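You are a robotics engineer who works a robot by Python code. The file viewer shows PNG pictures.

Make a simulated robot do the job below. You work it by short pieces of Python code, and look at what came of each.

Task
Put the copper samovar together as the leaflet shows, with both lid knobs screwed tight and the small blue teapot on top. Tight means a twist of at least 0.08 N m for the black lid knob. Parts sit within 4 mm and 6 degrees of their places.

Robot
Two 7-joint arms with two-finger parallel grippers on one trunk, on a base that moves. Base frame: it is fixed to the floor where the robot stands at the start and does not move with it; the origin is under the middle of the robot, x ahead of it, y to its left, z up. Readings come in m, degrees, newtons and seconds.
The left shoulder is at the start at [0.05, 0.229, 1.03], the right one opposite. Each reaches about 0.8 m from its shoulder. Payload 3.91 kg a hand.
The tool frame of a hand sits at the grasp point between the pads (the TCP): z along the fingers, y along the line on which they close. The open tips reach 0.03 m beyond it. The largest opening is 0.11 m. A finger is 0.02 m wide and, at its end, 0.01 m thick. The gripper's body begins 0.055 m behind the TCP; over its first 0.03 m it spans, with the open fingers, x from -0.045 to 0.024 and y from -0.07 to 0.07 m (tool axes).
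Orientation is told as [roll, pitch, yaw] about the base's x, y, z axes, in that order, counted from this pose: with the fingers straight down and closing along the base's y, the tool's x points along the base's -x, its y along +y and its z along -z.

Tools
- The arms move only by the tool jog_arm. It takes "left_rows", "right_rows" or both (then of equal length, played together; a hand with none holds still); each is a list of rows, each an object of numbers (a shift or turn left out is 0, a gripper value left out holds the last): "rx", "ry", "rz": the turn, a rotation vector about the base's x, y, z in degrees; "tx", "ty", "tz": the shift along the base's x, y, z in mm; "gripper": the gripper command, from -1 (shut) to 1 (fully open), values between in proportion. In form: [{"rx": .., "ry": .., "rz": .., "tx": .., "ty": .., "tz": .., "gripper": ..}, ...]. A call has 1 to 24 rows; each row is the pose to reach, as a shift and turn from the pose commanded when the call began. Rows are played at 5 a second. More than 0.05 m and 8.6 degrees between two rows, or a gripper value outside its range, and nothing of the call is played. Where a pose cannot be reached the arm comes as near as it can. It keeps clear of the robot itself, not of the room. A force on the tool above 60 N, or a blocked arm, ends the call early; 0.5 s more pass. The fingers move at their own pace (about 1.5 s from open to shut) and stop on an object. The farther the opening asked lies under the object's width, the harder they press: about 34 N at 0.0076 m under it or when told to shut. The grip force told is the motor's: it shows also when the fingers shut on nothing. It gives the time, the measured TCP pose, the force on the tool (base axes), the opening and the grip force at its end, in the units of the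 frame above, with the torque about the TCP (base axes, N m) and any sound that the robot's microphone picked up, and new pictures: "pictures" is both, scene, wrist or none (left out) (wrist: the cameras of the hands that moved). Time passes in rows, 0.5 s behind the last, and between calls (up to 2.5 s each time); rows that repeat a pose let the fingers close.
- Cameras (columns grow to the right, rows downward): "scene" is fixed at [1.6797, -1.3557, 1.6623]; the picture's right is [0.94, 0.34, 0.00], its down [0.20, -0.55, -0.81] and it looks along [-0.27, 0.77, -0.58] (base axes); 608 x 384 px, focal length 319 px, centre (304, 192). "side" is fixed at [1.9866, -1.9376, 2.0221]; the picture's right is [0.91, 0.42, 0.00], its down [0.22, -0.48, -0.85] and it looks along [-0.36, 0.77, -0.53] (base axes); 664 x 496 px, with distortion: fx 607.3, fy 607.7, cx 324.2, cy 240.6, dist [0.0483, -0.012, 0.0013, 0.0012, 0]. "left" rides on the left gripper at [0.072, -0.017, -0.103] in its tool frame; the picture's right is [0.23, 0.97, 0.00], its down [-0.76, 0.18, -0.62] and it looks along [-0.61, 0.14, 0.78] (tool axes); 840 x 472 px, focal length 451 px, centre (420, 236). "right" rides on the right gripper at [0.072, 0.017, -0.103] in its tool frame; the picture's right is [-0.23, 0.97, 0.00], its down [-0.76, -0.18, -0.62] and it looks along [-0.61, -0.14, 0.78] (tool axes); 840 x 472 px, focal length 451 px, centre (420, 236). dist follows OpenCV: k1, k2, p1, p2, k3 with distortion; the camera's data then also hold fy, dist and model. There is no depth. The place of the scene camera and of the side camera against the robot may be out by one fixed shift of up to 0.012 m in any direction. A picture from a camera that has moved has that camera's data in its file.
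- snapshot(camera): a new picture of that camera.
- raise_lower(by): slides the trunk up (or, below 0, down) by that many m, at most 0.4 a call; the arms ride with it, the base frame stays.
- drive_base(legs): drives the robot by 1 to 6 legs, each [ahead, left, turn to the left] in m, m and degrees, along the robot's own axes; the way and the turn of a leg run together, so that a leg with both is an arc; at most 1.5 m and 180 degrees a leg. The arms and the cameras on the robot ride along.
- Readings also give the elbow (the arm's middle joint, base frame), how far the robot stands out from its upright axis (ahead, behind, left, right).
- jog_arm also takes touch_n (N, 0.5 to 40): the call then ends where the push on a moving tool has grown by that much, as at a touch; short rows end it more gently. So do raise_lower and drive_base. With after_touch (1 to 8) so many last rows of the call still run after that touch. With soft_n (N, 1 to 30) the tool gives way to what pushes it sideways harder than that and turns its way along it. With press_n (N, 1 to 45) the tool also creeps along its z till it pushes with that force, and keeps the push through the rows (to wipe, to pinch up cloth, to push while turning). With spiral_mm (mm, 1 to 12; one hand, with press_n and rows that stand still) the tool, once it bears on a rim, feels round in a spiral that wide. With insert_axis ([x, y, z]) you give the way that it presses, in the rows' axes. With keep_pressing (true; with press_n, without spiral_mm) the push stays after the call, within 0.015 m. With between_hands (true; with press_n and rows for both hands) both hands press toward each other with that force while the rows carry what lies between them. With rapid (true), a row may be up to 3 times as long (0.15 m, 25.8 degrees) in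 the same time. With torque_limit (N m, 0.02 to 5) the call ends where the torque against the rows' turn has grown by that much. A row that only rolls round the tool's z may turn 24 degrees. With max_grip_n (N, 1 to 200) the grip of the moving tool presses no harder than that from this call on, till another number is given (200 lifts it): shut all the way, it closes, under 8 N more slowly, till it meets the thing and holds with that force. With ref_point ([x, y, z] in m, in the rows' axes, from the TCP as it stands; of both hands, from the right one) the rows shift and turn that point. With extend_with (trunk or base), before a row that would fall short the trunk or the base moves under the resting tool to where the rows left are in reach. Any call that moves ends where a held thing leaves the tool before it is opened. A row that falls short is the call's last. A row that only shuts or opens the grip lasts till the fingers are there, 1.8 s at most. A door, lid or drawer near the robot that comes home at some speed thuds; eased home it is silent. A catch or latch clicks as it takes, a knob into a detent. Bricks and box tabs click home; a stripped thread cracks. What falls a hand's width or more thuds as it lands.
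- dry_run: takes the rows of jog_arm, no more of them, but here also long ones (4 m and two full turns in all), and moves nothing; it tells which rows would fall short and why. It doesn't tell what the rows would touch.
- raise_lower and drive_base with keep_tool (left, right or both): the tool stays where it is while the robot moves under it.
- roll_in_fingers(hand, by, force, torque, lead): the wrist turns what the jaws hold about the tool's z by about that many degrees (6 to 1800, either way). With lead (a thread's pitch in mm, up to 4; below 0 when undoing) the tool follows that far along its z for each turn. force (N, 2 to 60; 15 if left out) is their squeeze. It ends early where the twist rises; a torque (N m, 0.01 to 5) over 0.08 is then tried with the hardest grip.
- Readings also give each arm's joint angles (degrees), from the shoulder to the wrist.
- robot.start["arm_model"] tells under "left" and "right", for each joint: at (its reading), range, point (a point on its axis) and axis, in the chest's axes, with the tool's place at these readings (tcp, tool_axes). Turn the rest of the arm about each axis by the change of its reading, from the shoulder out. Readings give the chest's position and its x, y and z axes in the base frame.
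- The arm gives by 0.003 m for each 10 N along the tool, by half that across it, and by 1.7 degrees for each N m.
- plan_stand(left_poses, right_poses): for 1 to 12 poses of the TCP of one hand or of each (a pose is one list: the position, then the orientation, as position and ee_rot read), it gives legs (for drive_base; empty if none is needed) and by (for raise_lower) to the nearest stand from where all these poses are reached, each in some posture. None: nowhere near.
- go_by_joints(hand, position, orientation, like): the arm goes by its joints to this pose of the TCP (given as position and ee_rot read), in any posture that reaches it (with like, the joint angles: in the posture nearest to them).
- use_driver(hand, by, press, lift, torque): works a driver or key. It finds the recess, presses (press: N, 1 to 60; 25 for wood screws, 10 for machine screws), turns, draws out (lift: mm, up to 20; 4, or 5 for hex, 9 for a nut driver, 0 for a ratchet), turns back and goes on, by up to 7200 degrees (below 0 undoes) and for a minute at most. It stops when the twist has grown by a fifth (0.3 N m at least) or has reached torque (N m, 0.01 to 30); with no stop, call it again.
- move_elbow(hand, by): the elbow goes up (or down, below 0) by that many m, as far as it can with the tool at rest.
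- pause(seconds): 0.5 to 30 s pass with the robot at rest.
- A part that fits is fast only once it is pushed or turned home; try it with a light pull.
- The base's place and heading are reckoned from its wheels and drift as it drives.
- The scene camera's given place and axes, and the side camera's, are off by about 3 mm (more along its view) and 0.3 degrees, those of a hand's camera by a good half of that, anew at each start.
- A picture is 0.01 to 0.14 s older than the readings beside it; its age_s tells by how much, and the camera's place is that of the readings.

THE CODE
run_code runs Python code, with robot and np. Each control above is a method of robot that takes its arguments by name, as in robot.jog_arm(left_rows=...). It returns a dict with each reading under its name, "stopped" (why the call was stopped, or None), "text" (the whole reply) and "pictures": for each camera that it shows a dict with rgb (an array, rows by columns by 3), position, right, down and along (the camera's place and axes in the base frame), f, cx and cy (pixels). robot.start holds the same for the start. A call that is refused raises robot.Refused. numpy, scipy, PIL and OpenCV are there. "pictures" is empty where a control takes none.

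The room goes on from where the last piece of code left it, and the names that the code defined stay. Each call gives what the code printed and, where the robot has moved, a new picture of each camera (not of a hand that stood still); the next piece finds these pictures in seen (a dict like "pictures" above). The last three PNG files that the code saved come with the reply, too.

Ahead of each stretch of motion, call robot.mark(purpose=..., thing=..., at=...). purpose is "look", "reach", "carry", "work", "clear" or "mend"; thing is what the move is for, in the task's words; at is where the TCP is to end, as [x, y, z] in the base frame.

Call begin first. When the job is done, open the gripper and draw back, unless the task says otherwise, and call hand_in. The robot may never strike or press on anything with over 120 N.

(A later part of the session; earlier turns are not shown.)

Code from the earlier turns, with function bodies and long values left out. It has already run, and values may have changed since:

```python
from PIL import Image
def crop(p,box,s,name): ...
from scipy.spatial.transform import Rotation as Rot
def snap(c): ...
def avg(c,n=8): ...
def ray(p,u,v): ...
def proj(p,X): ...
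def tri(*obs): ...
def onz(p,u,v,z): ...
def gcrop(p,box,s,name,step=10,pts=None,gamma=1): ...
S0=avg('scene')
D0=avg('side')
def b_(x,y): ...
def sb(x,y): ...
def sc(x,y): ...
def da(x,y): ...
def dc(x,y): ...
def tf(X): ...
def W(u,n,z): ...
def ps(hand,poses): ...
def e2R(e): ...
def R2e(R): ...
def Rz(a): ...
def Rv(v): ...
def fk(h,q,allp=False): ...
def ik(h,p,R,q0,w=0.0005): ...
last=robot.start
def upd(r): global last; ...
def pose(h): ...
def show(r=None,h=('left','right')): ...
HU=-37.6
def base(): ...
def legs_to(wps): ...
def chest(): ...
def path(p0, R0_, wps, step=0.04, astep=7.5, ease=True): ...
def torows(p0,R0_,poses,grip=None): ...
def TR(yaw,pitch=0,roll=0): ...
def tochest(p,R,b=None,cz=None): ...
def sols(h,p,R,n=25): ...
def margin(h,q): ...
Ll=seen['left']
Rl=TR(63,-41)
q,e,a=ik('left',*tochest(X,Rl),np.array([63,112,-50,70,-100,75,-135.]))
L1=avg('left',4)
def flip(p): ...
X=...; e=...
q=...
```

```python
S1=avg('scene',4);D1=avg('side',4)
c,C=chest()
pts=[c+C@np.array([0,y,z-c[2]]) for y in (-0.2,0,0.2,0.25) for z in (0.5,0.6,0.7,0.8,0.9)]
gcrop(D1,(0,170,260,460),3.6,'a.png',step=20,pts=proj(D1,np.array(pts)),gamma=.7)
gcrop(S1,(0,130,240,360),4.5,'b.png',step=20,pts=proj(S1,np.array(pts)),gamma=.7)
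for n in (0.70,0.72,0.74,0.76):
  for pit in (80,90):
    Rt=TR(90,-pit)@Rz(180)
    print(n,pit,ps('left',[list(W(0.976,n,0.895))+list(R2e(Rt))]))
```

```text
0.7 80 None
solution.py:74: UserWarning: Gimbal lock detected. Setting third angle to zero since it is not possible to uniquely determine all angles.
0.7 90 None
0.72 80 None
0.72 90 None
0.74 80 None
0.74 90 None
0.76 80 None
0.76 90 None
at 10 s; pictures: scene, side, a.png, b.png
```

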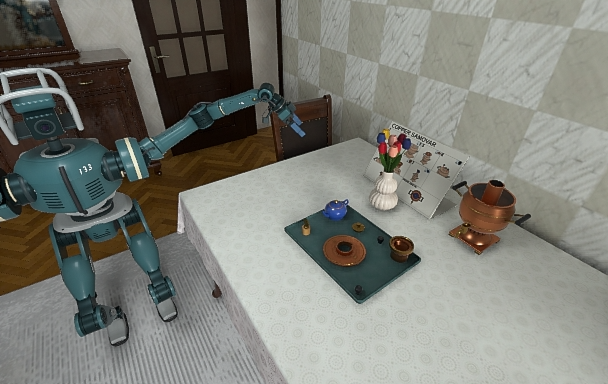

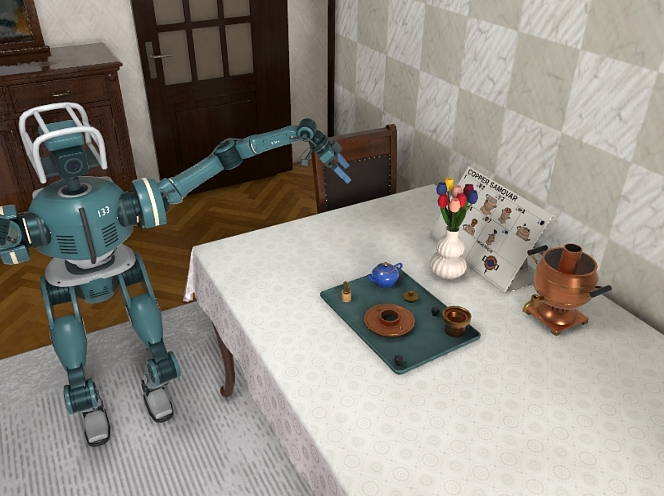

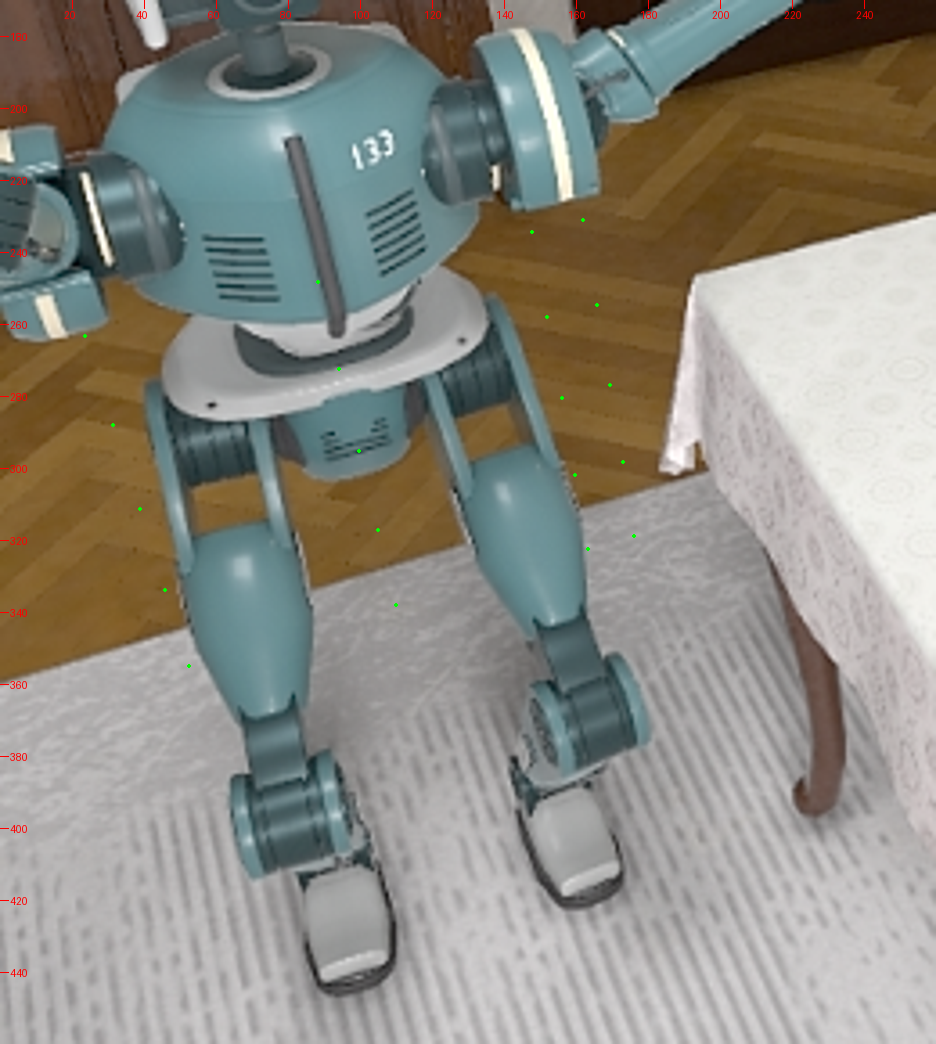

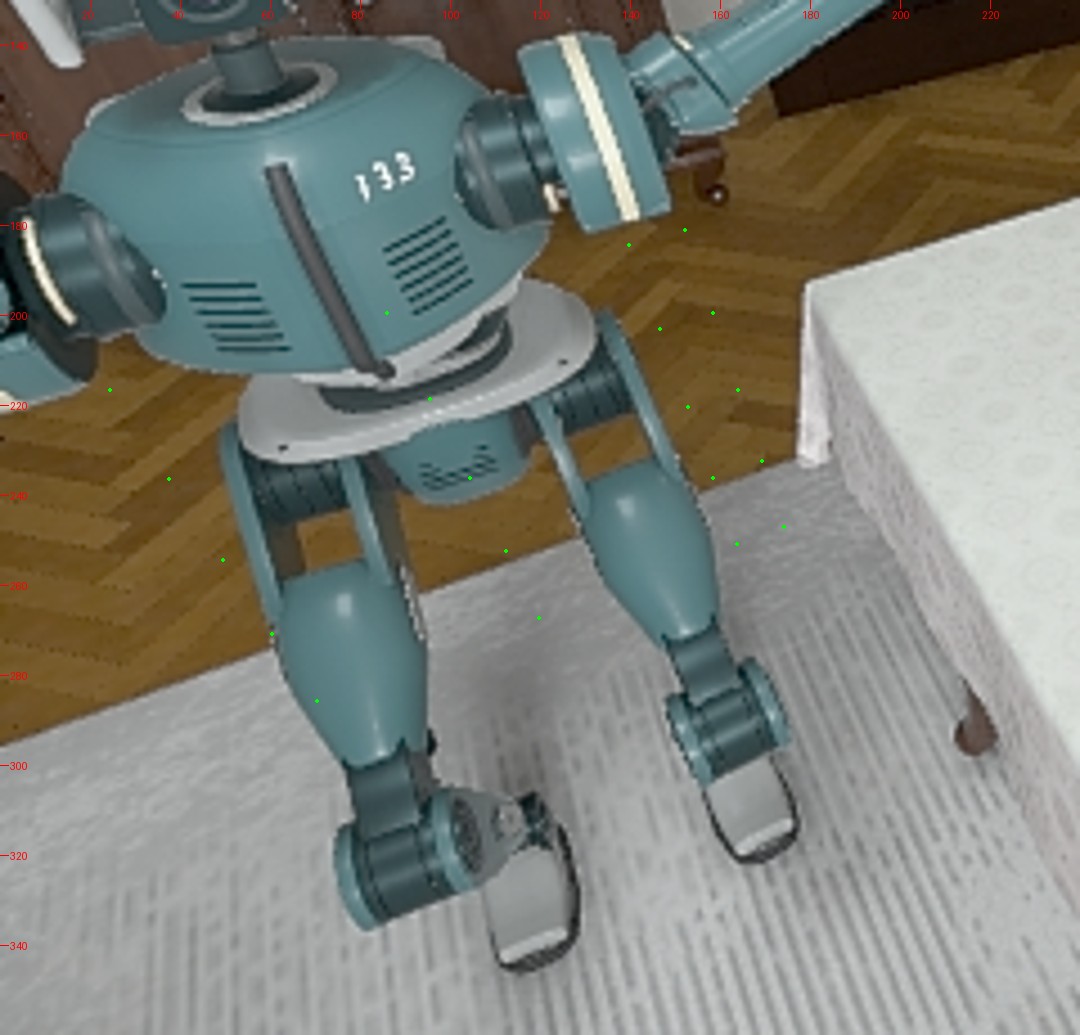

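```python
robot.mark(purpose='look',thing='leaflet',at=list(map(float,W(0.72,0.53,1.10))))
L=legs_to([(W(0.48,-0.32,0),HU)]);print(L)
upd(robot.drive_base(legs=L));show();print(tf(np.r_[base()[:2],0]))
L2=avg('left',4)
Image.fromarray(flip(L2)).crop((180,190,660,472)).resize((1440,846),Image.LANCZOS).save('a.png')
```

```text
[[0.42510314094589235, 0.04900370952709082, 0.8000000000000114]]
t 12.7 stopped: None | base [0.8851, -0.9109, -37.1] chest z 1.03
  left [1.5898, -0.3663, 1.1002] [-0.2, -41.1, 26.8] F [-0.1, -0.2, 0.0] M [0.01, 0.03, 0.0] w 0.1101 0.0 q [28.4, 112.1, -19.8, 46.8, -91.2, 70.5, -167.2]
  right [0.8036, -1.4857, 1.1342] [0.0, 0.0, -37.2] F [-0.1, -0.4, -0.4] M [0.01, 0.02, 0.02] w 0.11 0.1 q [120.5, -2.0, 64.7, 88.3, 57.3, 113.6, 79.7]
[ 0.48 -0.32  0.  ]
at 13 s; pictures: scene, right, left, side, a.png
```

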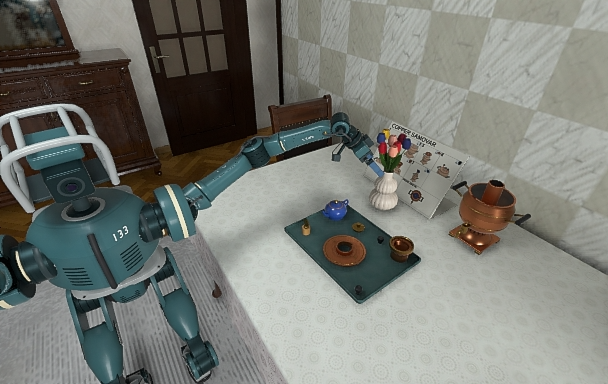

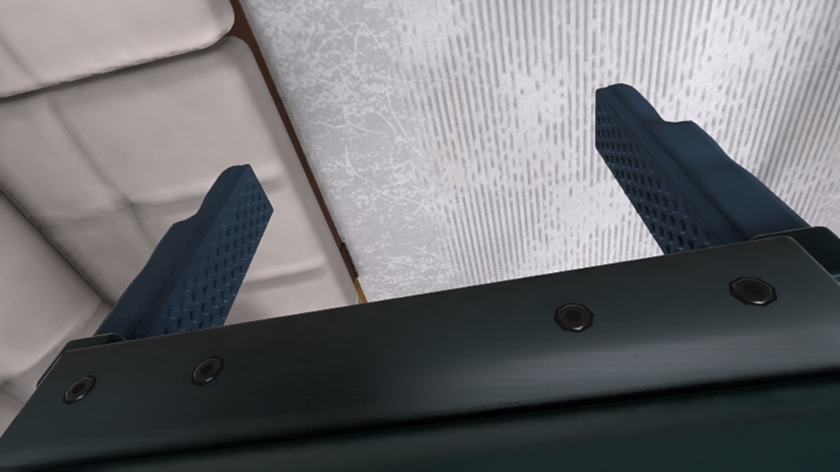

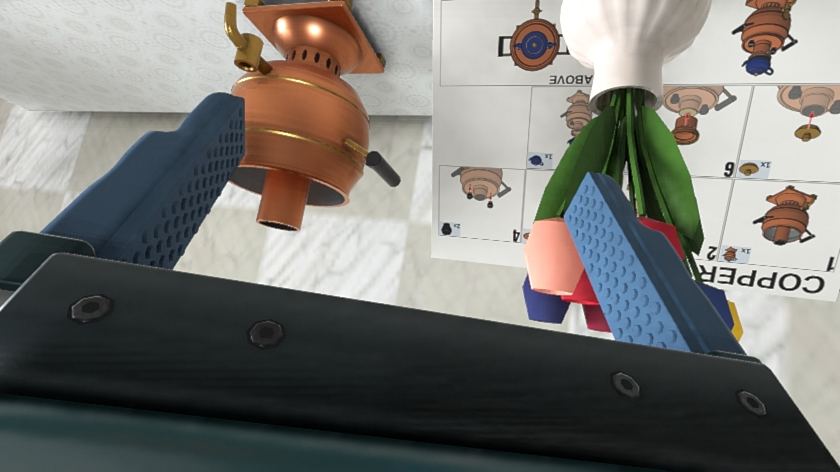

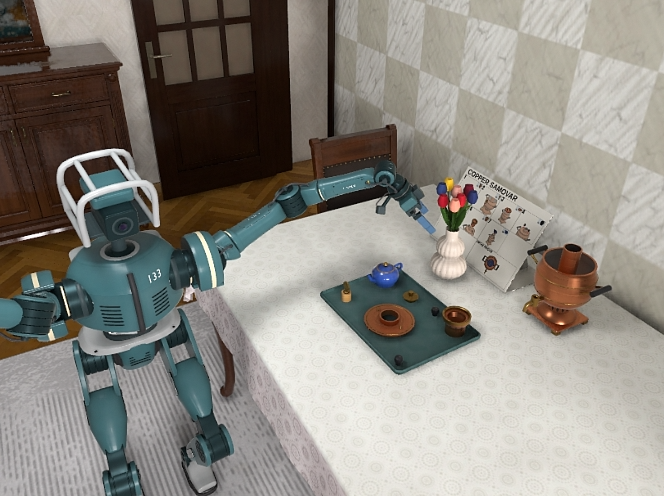

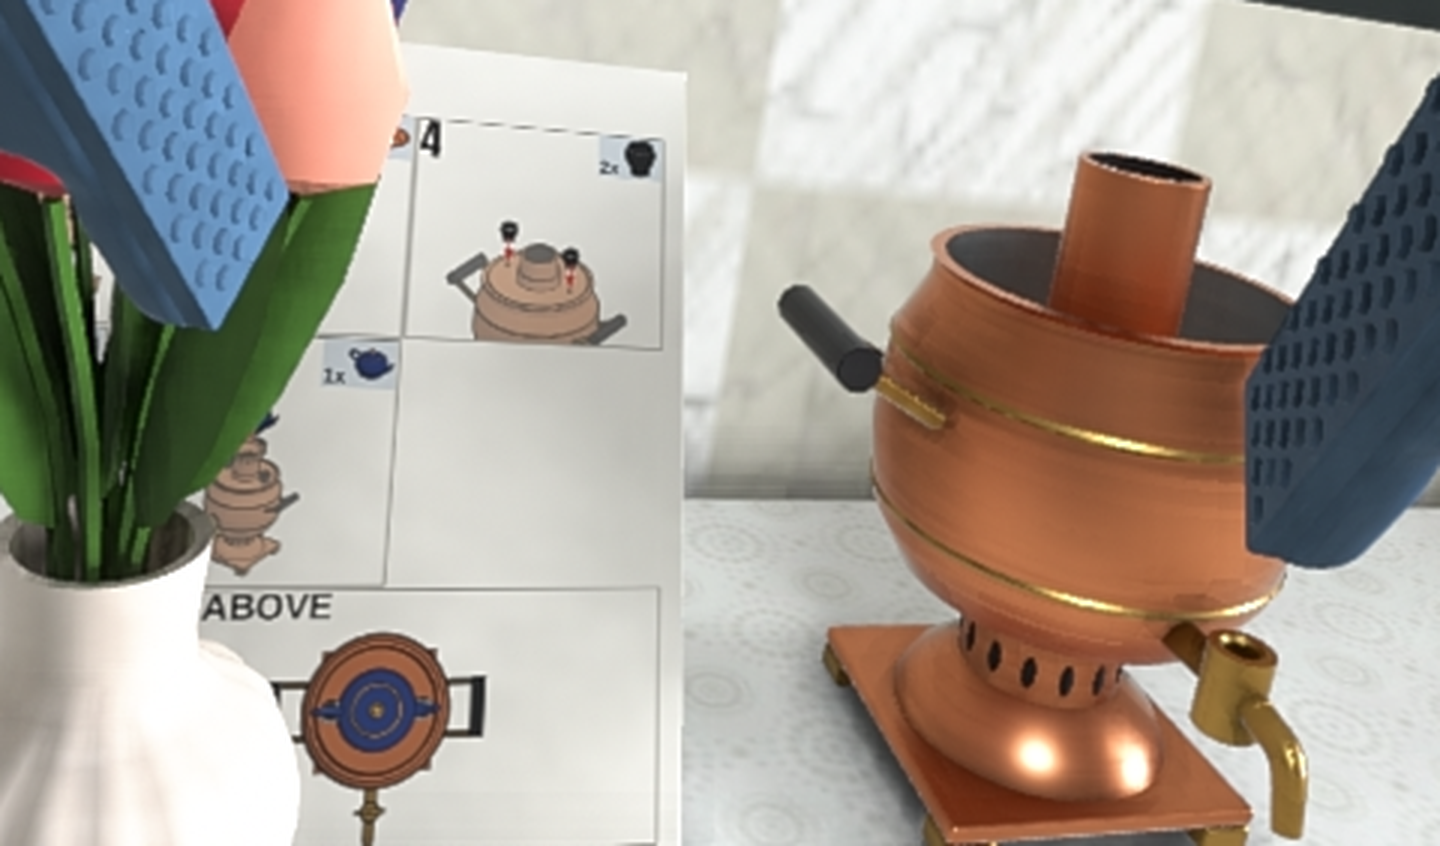

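```python
Image.fromarray(flip(L2)).crop((265,390,350,472)).resize((1020,984),Image.LANCZOS).save('a.png')
gcrop(L2,(200,0,410,240),4.5,'b.png',step=20)
def f2(x,y): return (L2,840-(180+x/3),472-(190+y/3))
def c1(x,y): return (L1,x/4,y/4)
for n,o in dict(valve=(f2(1241,648),c1(143,390),dc(228,600)),valve2=(f2(1241,648),c1(143,390)),spout=(f2(1287,836),c1(64,219)),plateFL=(f2(945,832),c1(482,201)),plateFR=(f2(1252,812),c1(234,213)),
   chim=(f2(1146,166),dc(567,160),sc(880,441)),hLfront=(f2(859,369),dc(175,203),sc(625,468)),leafTR=(f2(686,73),da(665,303),sc(718,278)),
   num6=((L2,731,172),(L1,375,170))).items():
    X,e=tri(*o);print(n,X,tf(X),e)
for q in [(20,111),(230,110),(420,115),(0,95)]: print(q,tf(onz(L2,*q,.797)))
```

```text
valve [ 1.9395 -0.358   0.9085] [0.978 0.762 0.909] [array([1.6, 4.1]), array([1.9, 4.7]), array([-1.8,  2.9])]
valve2 [ 1.9398 -0.3609  0.9039] [0.98  0.76  0.904] [array([-0.3, -1.2]), array([0.4, 0.9])]
spout [ 1.9202 -0.3904  0.8608] [0.982 0.724 0.861] [array([-0.4, -1.2]), array([0.5, 0.8])]
plateFL [ 1.9125 -0.2845  0.803 ] [0.912 0.804 0.803] [array([-0.2, -1. ]), array([0.3, 0.7])]
plateFR [ 2.0207 -0.3659  0.8009] [1.047 0.805 0.801] [array([-0.4, -1.2]), array([0.5, 0.9])]
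chim [ 2.0054 -0.2701  1.0486] [0.976 0.872 1.049] [array([2.9, 5. ]), array([-2.5,  2.9]), array([ 2. , -0.6])]
hLfront [ 1.8885 -0.2245  0.9731] [0.856 0.836 0.973] [array([2.5, 5.1]), array([-2.4,  2.6]), array([ 1.7, -0.7])]
leafTR [ 1.9287 -0.0997  1.0511] [0.812 0.96  1.051] [array([2.8, 4.3]), array([-1.9,  2.5]), array([ 1.8, -0.5])]
num6 [1.6553 0.0329 0.9388] [0.514 0.898 0.939] [array([ 0.2, -1.7]), array([0. , 1.3])]
(20, 111) [1.855 1.072 0.797]
(230, 110) [1.268 1.058 0.797]
(420, 115) [0.901 1.068 0.797]
(0, 95) [1.805 1.003 0.797]
at 13 s; pictures: a.png, b.png
```

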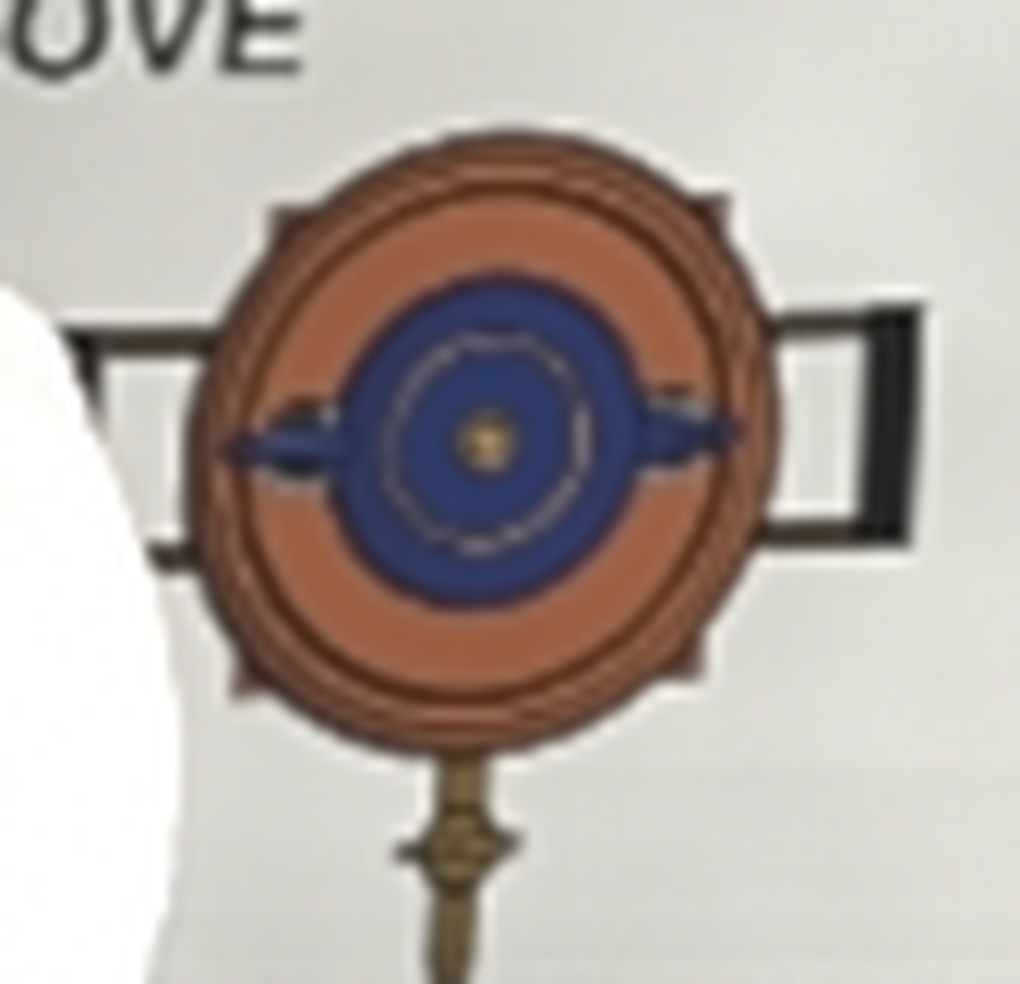

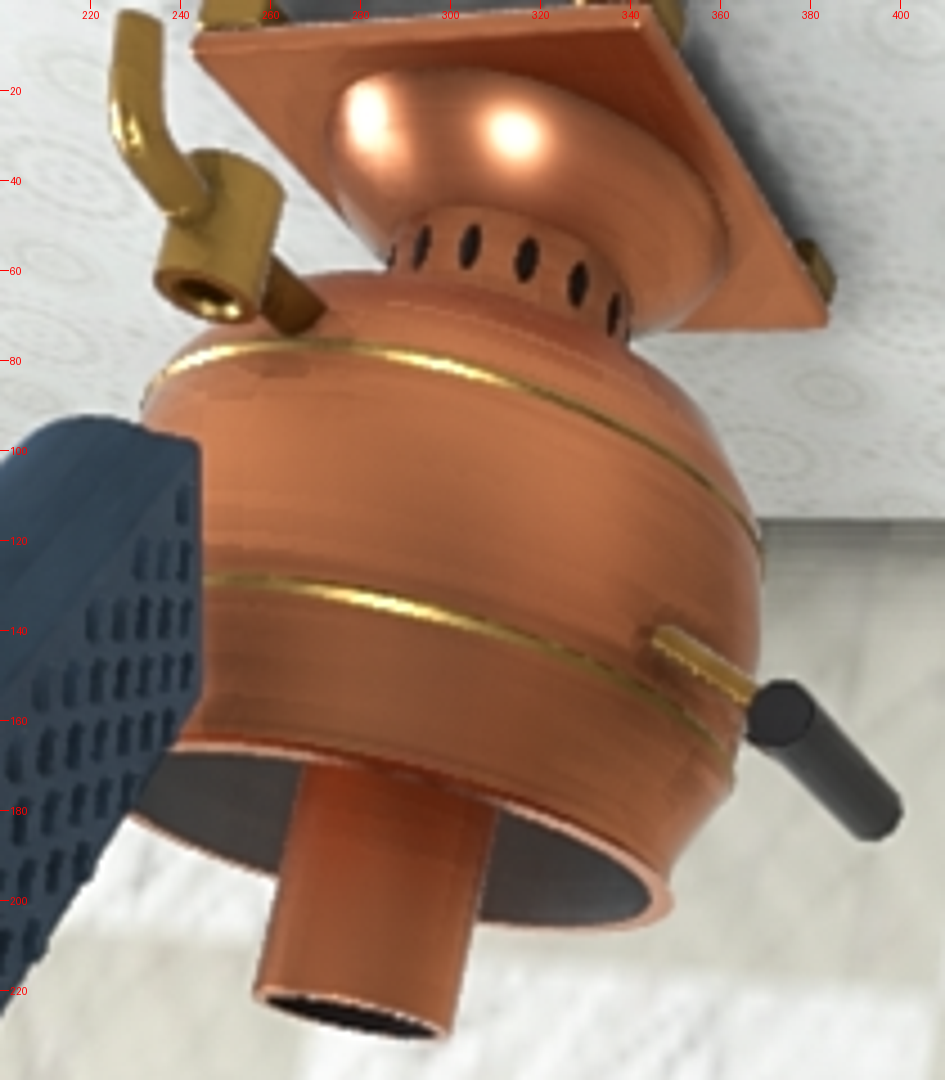

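```python
for z in (0.55,0.6,0.65): print(z,[tf(onz(Ll,*q,z)) for q in [(585,0),(512,160),(472,280)]])
print([tf(onz(Ll,*q,.785)) for q in [(695,0),(520,325)]])
ZT=0.785
items=dict(key=(onz(D0,346.3,292,.825),onz(S0,306,226.9,.825)),lid=(onz(D0,389.7,315.3,.81),onz(S0,344.4,246.9,.81)),k2=(onz(D0,398.7,358.8,.812),onz(S0,358.4,288,.812)),k1=(onz(D0,435.2,309.7,.812),onz(S0,380.6,238.7,.812)),
 cap=(onz(D0,410.8,293.7,.81),onz(S0,358.6,226,.81)),crown=(onz(D0,457,314.5,.85),onz(S0,401.9,244.4,.85)),pot=(onz(D0,385.5,264,.865),onz(S0,336.3,201.7,.865)),
 trayF=(onz(D0,399.2,374.2,.79),onz(S0,360,303.4,.79)),trayR=(onz(D0,480.3,335.3,.795),onz(S0,420.7,259.1,.795)),valve=(onz(D0,535.3,296.7,.904),onz(S0,466.7,225,.904)))
for k,v in items.items(): print(k,tf(v[0]),tf(v[1]))
B=np.r_[W(0.84,-0.24,0)[:2],HU]
def RH(yaw,slant): return TR(yaw,-(90-slant))@Rz(180)
q=np.array([28,112,-20,47,-91,70,13.])
for nm,X,R in [('pre',W(0.98,0.64,0.935),RH(90,20)),('tap',W(0.98,0.753,0.893),RH(90,20)),('tap15',W(0.98,0.753,0.893),RH(90,15)),('m',W(1.08,0.62,0.893),RH(90,20)),('m',W(1.16,0.45,0.893),RH(90,20)),('end',W(1.16,0.25,0.893),RH(90,20))]:
    q,e,a=ik('left',*tochest(X,R,B,1.03),q);print(nm,np.round(q),round(e,4),round(a,2),fk('left',q,True)[2][3])
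```

```text
0.55 [array([ 0.496, -0.022,  0.55 ]), array([ 0.73 , -0.036,  0.55 ]), array([ 0.995, -0.023,  0.55 ])]
0.6 [array([ 0.49, -0.04,  0.6 ]), array([ 0.706, -0.053,  0.6  ]), array([ 0.949, -0.042,  0.6  ])]
0.65 [array([ 0.484, -0.059,  0.65 ]), array([ 0.681, -0.07 ,  0.65 ]), array([ 0.903, -0.06 ,  0.65 ])]
[array([ 0.45 , -0.024,  0.785]), array([ 0.845, -0.023,  0.785])]
key [0.593 0.341 0.825] [0.597 0.327 0.825]
lid [0.745 0.413 0.81 ] [0.753 0.395 0.81 ]
k2 [0.924 0.328 0.812] [0.923 0.316 0.812]
k1 [0.789 0.554 0.812] [0.795 0.537 0.812]
cap [0.682 0.535 0.81 ] [0.693 0.516 0.81 ]
crown [0.876 0.567 0.85 ] [0.883 0.548 0.85 ]
pot [0.563 0.509 0.865] [0.572 0.492 0.865]
trayF [0.958 0.309 0.79 ] [0.959 0.295 0.79 ]
trayR [0.936 0.616 0.795] [0.939 0.599 0.795]
valve [0.965 0.782 0.904] [0.973 0.766 0.904]
pre [  51.  120.  -84.   83. -152.   45.  106.] 0.0 0.0 [-0.0556  0.507   0.0897]
tap [  49.   95.  -88.   33. -132.   21.   86.] 0.0 0.0 [0.0455 0.5396 0.0049]
tap15 [  48.   95.  -92.   35. -151.   22.  107.] 0.0 0.0 [0.0444 0.5396 0.004 ]
m [  52.  105.  -79.   79. -155.   57.  105.] 0.0 0.0 [0.0039 0.5335 0.0409]
m [  56.   98.  -73.  106. -159.   93.  110.] 0.0 0.0 [0.0344 0.5387 0.0179]
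end [ -37.  129.    6.  131. -121.  106.  156.] 0.0 0.0 [0.1842 0.4683 0.1457]
at 13 s; pictures: none, as the robot has not moved
```

```python
robot.mark(purpose='reach',thing='samovar body (its tap)',at=list(map(float,W(0.98,0.753,0.893))))
L=legs_to([(W(0.84,-0.238,0),HU)]);print(L)
upd(robot.drive_base(legs=L));show();print(tf(np.r_[base()[:2],0]));print(last['text'][:300])
L3=avg('left',4)
```

```text
[[0.36062258526138635, 0.08000055898243151, -0.5]]
t 15.3 stopped: None | base [1.2208, -1.0674, -37.8] chest z 1.0285
  left [1.9256, -0.526, 1.1] [-0.2, -41.0, 26.3] F [0.0, -0.7, -0.7] M [0.02, -0.03, -0.03] w 0.1101 0.1 q [28.4, 112.1, -19.8, 46.8, -91.2, 70.5, -167.2]
  right [1.1322, -1.6415, 1.1346] [0.0, -0.1, -37.6] F [-0.8, 0.9, -0.2] M [0.02, 0.03, -0.02] w 0.11 0.2 q [120.5, -2.0, 64.7, 88.3, 57.3, 113.6, 79.7]
[ 0.841 -0.239  0.   ]
time_s: 15.3
left_position: [1.9256, -0.526, 1.1]
left_ee_rot: [-0.2, -41.0, 26.3]
left_force: [0.0, -0.7, -0.7]
left_moment: [0.02, -0.03, -0.03]
left_grip_width: 0.1101
left_grasp_force: 0.1
left_joint angles: [28.4, 112.1, -19.8, 46.8, -91.2, 70.5, -167.2]
left_elbow: [1.5454, -0.6664, 1.1397]
ri
at 15 s; pictures: scene, right, left, side
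```

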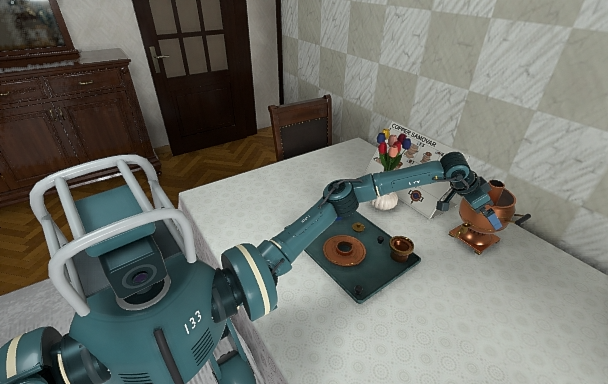

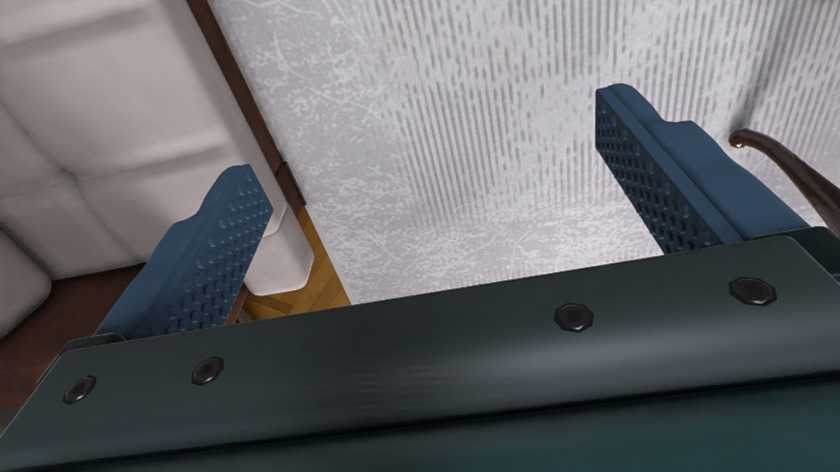

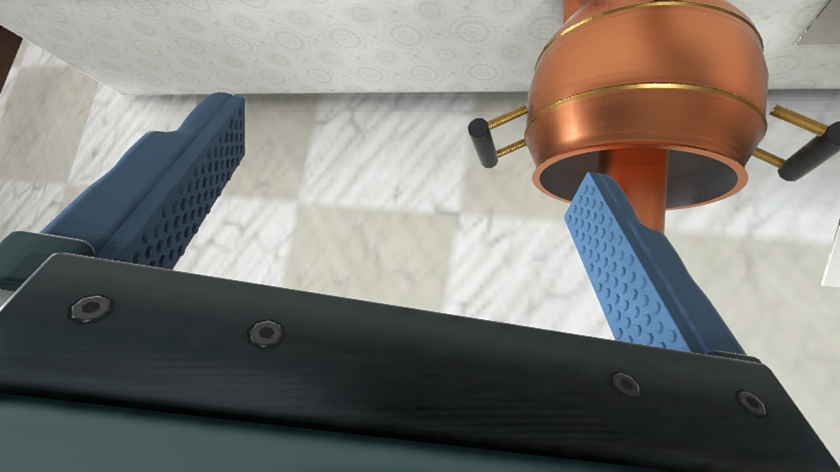

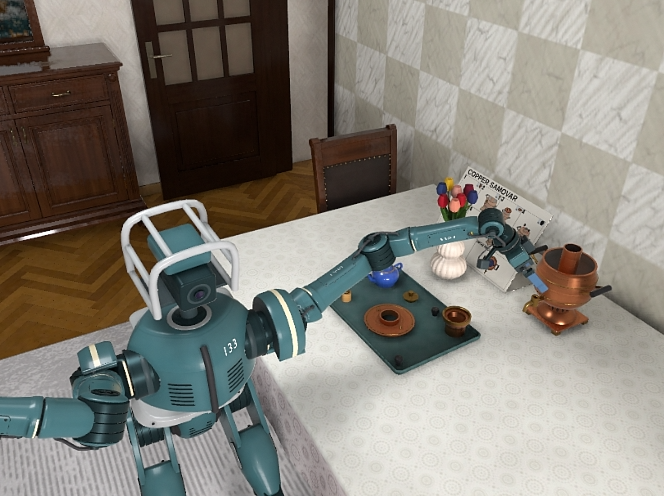

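```python
def jq(h='left'): return np.array(last[h+'_joint angles'])
HP=np.array([[0,.065,.03],[0,-.065,.03],[.024,.07,-.055],[.024,-.07,-.055],[-.045,.07,-.055],[-.045,-.07,-.055],[.095,-.017,-.103]])
def jsim(q0,q1,h='left',n=8):
    c,C=chest()
    for t in np.linspace(0,1,n+1):
        p,R,pts,_=fk(h,q0+(q1-q0)*t,True);p=c+C@p;R=C@R
        hp=np.array([tf(p+R@x) for x in HP]);print(round(t,2),tf(p),'max n',hp[:,1].max(),'min z',hp[:,2].min(),'elbow',tf(c+C@pts[3]))
X=W(0.98,0.685,0.98);Rp=RH(90,10)
q,e,a=ik('left',*tochest(X,Rp),np.array([45,110,-70,60,30,-35,-80.]));print(q,e,a)
jsim(jq(),q)
```

```text
[ 47.2098 116.2154 -80.322   71.6674  18.9978 -41.6221 -69.5056] 2.618124843719608e-07 0.0001099855172479788
0.0 [1.07  0.62  1.099] max n 0.666 min z 1.076 elbow [0.854 0.278 1.134]
0.12 [1.115 0.618 1.098] max n 0.66 min z 1.057 elbow [0.848 0.278 1.133]
0.25 [1.148 0.615 1.102] max n 0.648 min z 1.044 elbow [0.842 0.278 1.131]
0.38 [1.165 0.618 1.106] max n 0.638 min z 1.038 elbow [0.837 0.277 1.128]
0.5 [1.163 0.63  1.107] max n 0.66 min z 1.038 elbow [0.83  0.277 1.125]
0.62 [1.143 0.649 1.097] max n 0.695 min z 1.018 elbow [0.824 0.277 1.123]
0.75 [1.104 0.67  1.073] max n 0.723 min z 0.996 elbow [0.818 0.276 1.119]
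0.88 [1.048 0.686 1.033] max n 0.733 min z 0.973 elbow [0.811 0.276 1.116]
1.0 [0.98  0.685 0.98 ] max n 0.714 min z 0.945 elbow [0.804 0.275 1.112]
at 15 s; pictures: none, as the robot has not moved
```

```python
def gbj(X,R,q,h='left'):
    return upd(robot.go_by_joints(hand=h,position=list(map(float,X)),orientation=list(map(float,R2e(R))),like=list(map(float,q))))
robot.mark(purpose='reach',thing='samovar body (its tap)',at=list(map(float,W(0.98,0.753,0.893))))
gbj(X,Rp,q);show(h='left');print(tf(pose('left')[0]))
L4=avg('left',4)
gcrop(L4,(240,60,620,330),3.5,'a.png',step=20,pts=proj(L4,np.array([W(0.98,0.76,0.904),W(0.982,0.724,0.861),W(0.912,0.804,0.803),W(1.047,0.805,0.801)])))
```

```text
t 18.4 stopped: None | base [1.2213, -1.0676, -37.8] chest z 1.0279
  left [1.8944, -0.4202, 0.9798] [-1.1, 80.0, -128.8] F [0.4, -0.3, -1.3] M [0.03, 0.0, 0.02] w 0.1101 0.1 q [45.0, 116.4, -79.8, 71.8, 19.2, -41.3, -68.0]
[0.98  0.685 0.98 ]
at 18 s; pictures: scene, left, side, a.png
```

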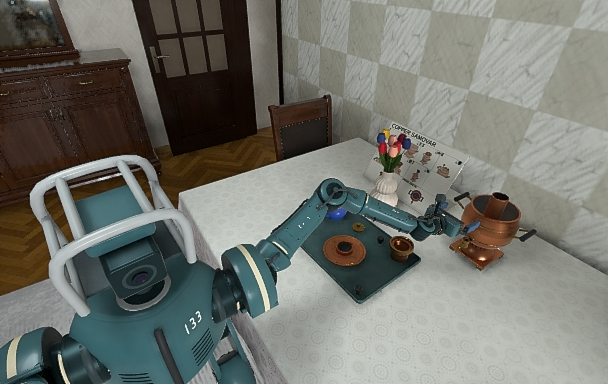

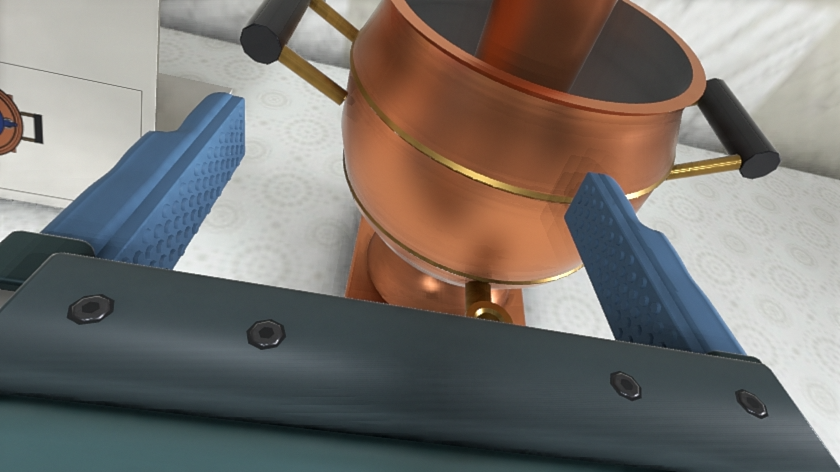

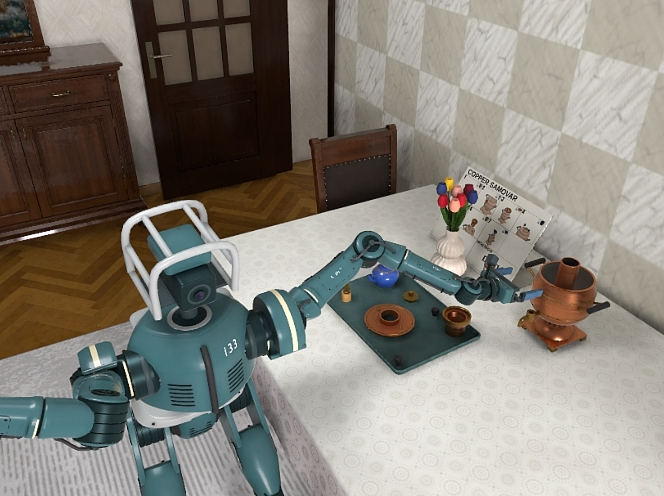

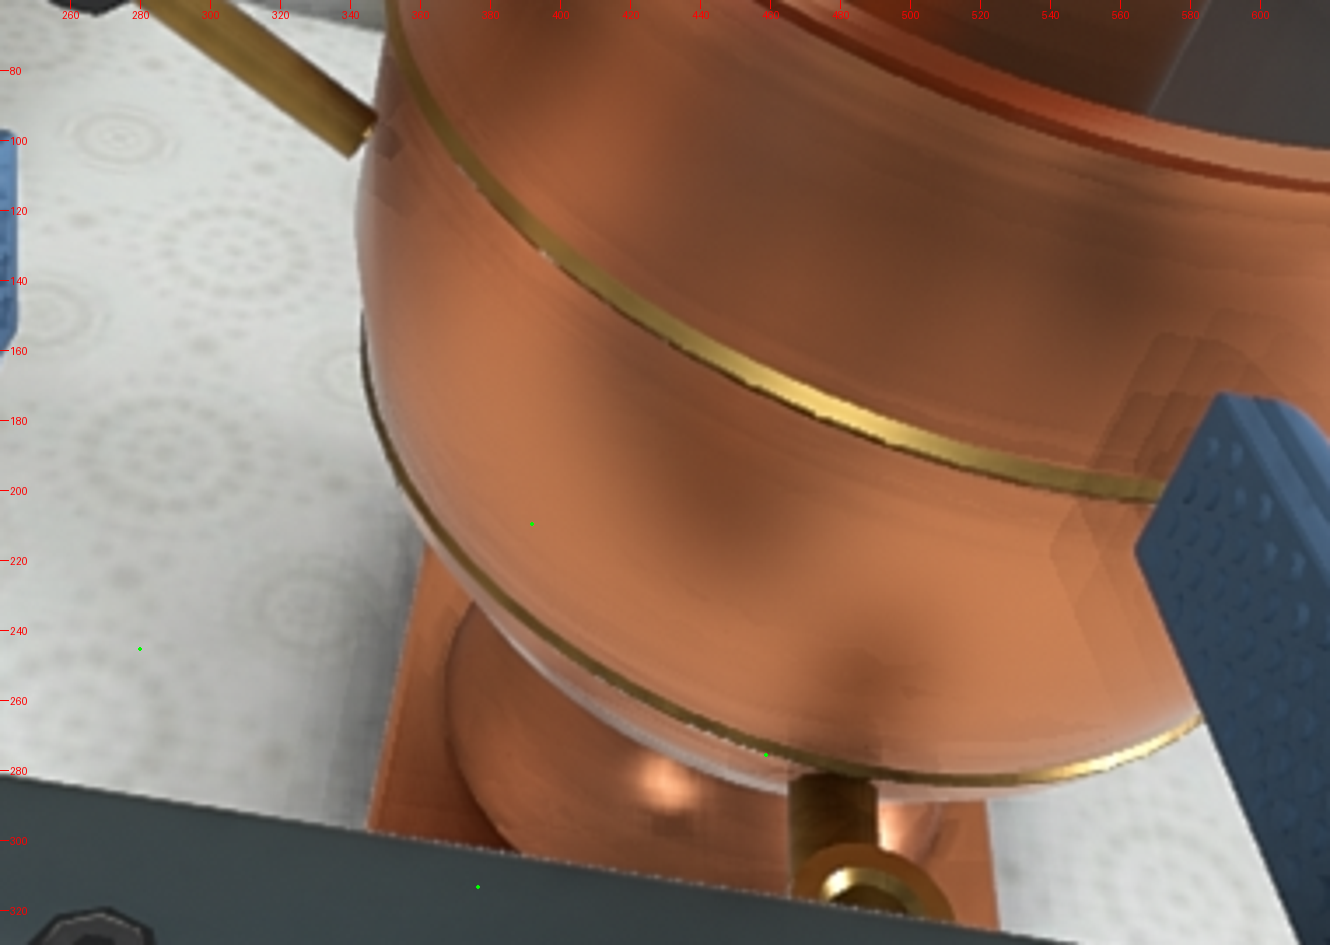

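```python
print(last['text'])
S2=avg('scene',6);D2=avg('side',6)
a=np.hstack([D0['rgb'][160:380,410:640],D2['rgb'][160:380,410:640]]);Image.fromarray(a).resize((1380,660),Image.BICUBIC).save('a.png')
d=np.abs(D2['rgb'].astype(int)-D0['rgb']).max(2);Image.fromarray(np.clip(d*3,0,255).astype(np.uint8)[140:400,300:664]).resize((1092,780)).save('b.png')
gcrop(D2,(505,245,615,360),9,'c.png')
```

```text
time_s: 18.4
left_position: [1.8944, -0.4202, 0.9798]
left_ee_rot: [-1.1, 80.0, -128.8]
left_force: [0.4, -0.3, -1.3]
left_moment: [0.03, 0.0, 0.02]
left_grip_width: 0.1101
left_grasp_force: 0.1
left_joint angles: [45.0, 116.4, -79.8, 71.8, 19.2, -41.3, -68.0]
left_elbow: [1.5078, -0.6406, 1.1194]
right_position: [1.1324, -1.6417, 1.1346]
right_ee_rot: [0.0, -0.1, -37.6]
right_force: [0.3, 0.0, -0.7]
right_moment: [-0.02, -0.03, 0.01]
right_grip_width: 0.11
right_grasp_force: 0.0
right_joint angles: [120.6, -2.0, 64.6, 88.1, 57.2, 113.6, 79.8]
right_elbow: [1.3215, -1.4473, 1.194]
trunk travel left (down, up): [-0.25, 0.253]
robot x, y, heading: [1.2213, -1.0676, -37.8]
stands out: [0.378, 0.295, 0.957, 0.576]
chest position: [1.2178, -1.068, 1.0279]
chest axes: [[0.7927, -0.6097, 0.0], [0.6097, 0.7927, 0.0001], [0.0, -0.0001, 1.0]]
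at 18 s; pictures: a.png, b.png, c.png
```

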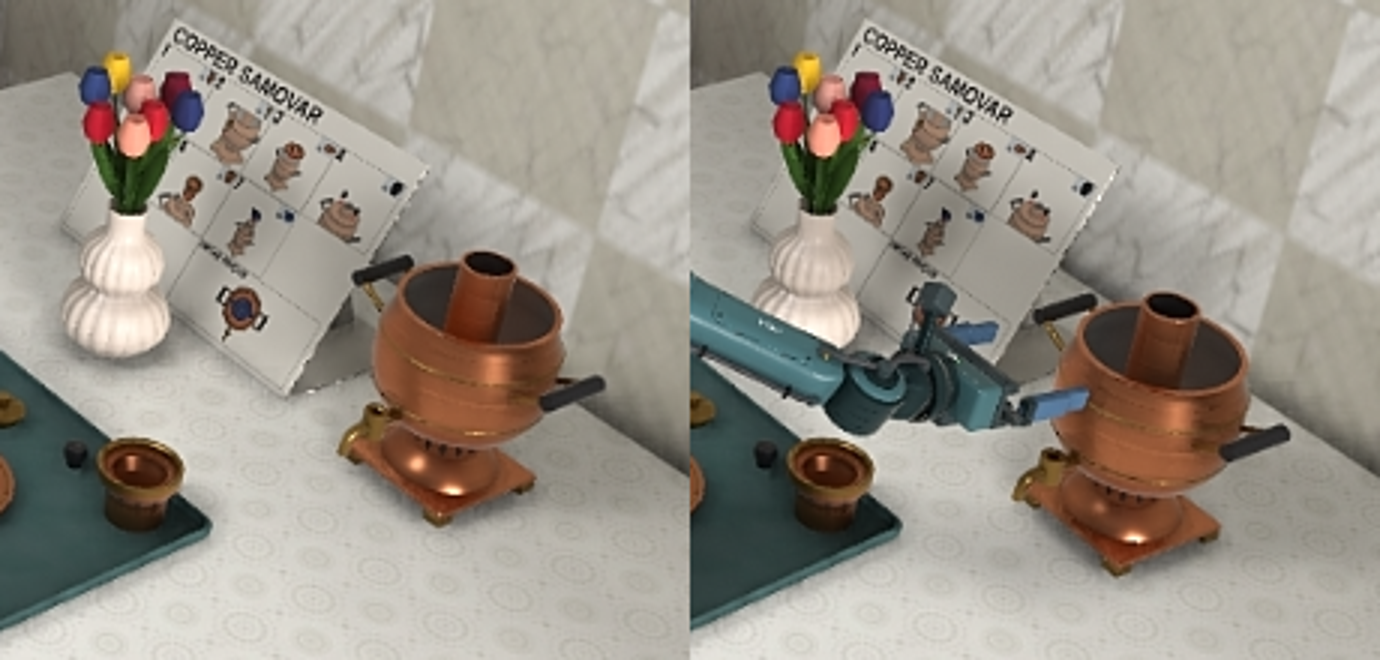

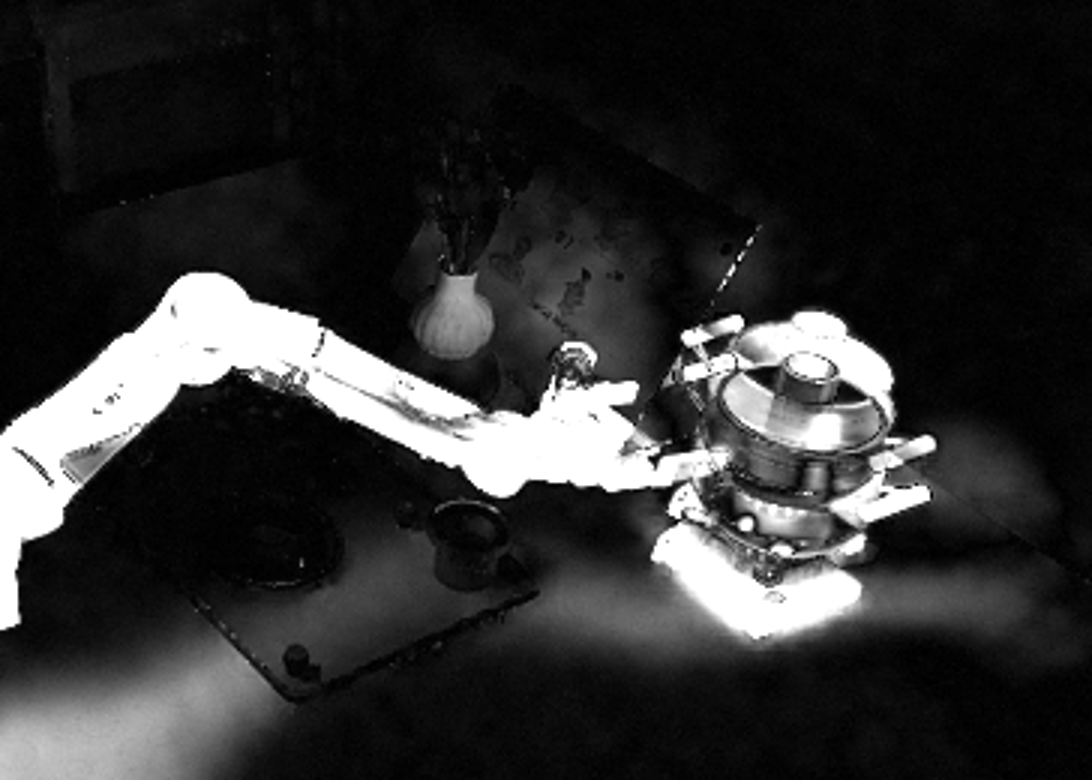

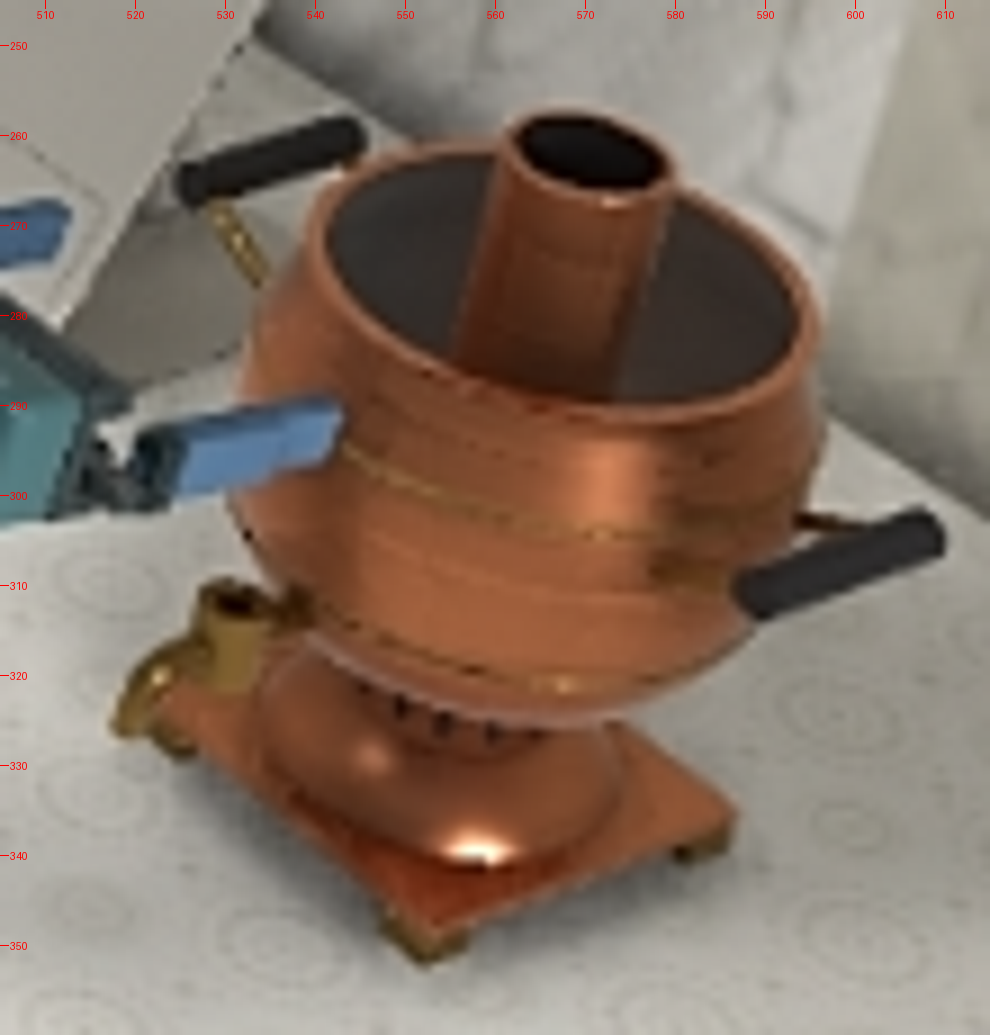

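```python
print('valve L4',tf(onz(L4,489,323,.904)))
print('valve side old/new',tf(onz(D0,535.3,296.7,.904)),tf(onz(D2,505+234/9,245+601/9,.904)))
print('chim side old/new',tf(onz(D0,573,247.8,1.045)),tf(onz(D2,505+592/9,245+152/9,1.045)))
for z in (0.965,0.97,0.975): print(z,'handles',tf(onz(L4,261,43,z)),tf(onz(L4,760,163,z)),'old',tf(onz(L3,479,127,z)),tf(onz(L3,838,133,z)),tf(onz(*f2(859,369),z)))
print(tf(onz(L4,346,296,.802)),tf(onz(L4,361,217,.802)),tf(onz(L4,525,324,.802)),tf(onz(L4,522,289,.802)))
print('leaflet check',tf(onz(L4,156,230,.79)))
L4b=snap('left');print(np.abs(L4b['rgb'].astype(int)-L4['rgb']).mean())
```

```text
valve L4 [1.028 0.701 0.904]
valve side old/new [0.965 0.782 0.904] [1.014 0.719 0.904]
chim side old/new [0.965 0.895 1.045] [1.016 0.832 1.045]
0.965 handles [0.91  0.784 0.965] [1.153 0.778 0.965] old [1.103 0.84  0.965] [0.864 0.841 0.965] [0.863 0.843 0.965]
0.97 handles [0.913 0.775 0.97 ] [1.144 0.769 0.97 ] old [1.101 0.83  0.97 ] [0.869 0.83  0.97 ] [0.857 0.83  0.97 ]
0.975 handles [0.915 0.766 0.975] [1.135 0.76  0.975] old [1.098 0.82  0.975] [0.874 0.82  0.975] [0.851 0.817 0.975]
[0.965 0.771 0.802] [0.966 0.847 0.802] [1.096 0.77  0.802] [1.098 0.802 0.802]
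leaflet check [0.822 0.809 0.79 ]
2.698781779661017
at 18 s; pictures: none, as the robot has not moved
```

```python
def g(w): return float(np.clip(w/0.11*2-1,-1,1))
def smooth(p0,R0_,wps,step=0.035,astep=7.0,ease=True,rnd=2,n=None):
    # corner-cut polyline with an eased start and end
    P_=[(np.array(p0),R0_)]+[(np.array(p),R) for p,R in wps]
    def mix(a,b,t): return (a[0]+(b[0]-a[0])*t,Rot.from_rotvec(Rot.from_matrix(b[1]@a[1].T).as_rotvec()*t).as_matrix()@a[1])
    for k in range(rnd):
        if len(P_)<3: break
        Q=[P_[0]]
        for i in range(1,len(P_)-1):
            for j in (i-1,i+1):
                d=np.linalg.norm(P_[j][0]-P_[i][0]); Q.append(mix(P_[i],P_[j],min(0.25,0.025/(k+1)/max(d,1e-6))))
        P_=Q+[P_[-1]]
    c=[0]
    for a,b in zip(P_,P_[1:]): c.append(c[-1]+max(np.linalg.norm(b[0]-a[0])/step,np.degrees(Rot.from_matrix(b[1]@a[1].T).magnitude())/astep,1e-6))
    tot=c[-1]
    if n is None: n=max(1,int(np.ceil(tot))+(2 if ease else 0))
    w=np.ones(n)
    if ease and n>=3:
        w[0]=0.5;w[-1]=0.35
        if n>=5: w[1]=0.85;w[-2]=0.7
    out=[]
    for s in np.cumsum(w)/w.sum()*tot:
        i=min(max(np.searchsorted(c,s)-1,0),len(P_)-2); out.append(mix(P_[i],P_[i+1],(s-c[i])/(c[i+1]-c[i])))
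    return out
def mkrows(wps,h='left',grip=None,hold=0,**k):
    p,R=pose(h); ps_=smooth(p,R,wps,**k); ps_+= [ps_[-1]]*hold
    return torows(p,R,ps_,grip)
def dry(rows,h='left'):
    t=robot.dry_run(**{h+'_rows':rows})['text'];print(len(rows),'rows:',t);return 'short' not in t
def jog(rows,h='left',**k):
    r=upd(robot.jog_arm(**{h+'_rows':rows},**k));show(h=h);print('  table frame',tf(pose(h)[0]));return r
Rg=RH(90,18)
rows=mkrows([(W(1.01,0.648,0.955),RH(90,13)),(W(1.029,0.650,0.905),Rg),(W(1.029,0.693,0.892),Rg)],grip=g(0.055),step=0.022)
if dry(rows):
    robot.mark(purpose='reach',thing='samovar body (its tap)',at=list(map(float,W(1.029,0.693,0.892))))
    jog(rows)
    L5=snap('left');D3=avg('side',4);gcrop(D3,(470,250,620,370),7,'a.png')
```

```text
9 rows: every row is in reach
t 20.6 stopped: None | base [1.2213, -1.0676, -37.8] chest z 1.0279
  left [1.9391, -0.4455, 0.8929] [0.0, 72.1, -127.6] F [0.3, 0.3, -0.5] M [0.02, 0.01, 0.0] w 0.0555 0.0 q [41.5, 102.9, -78.7, 60.3, 26.4, -39.6, -71.6]
  extra {"left joints allow a turn about the tool's z of": [200.0, -300.0]}
  table frame [1.031 0.692 0.893]
at 21 s; pictures: scene, left, side, a.png
```

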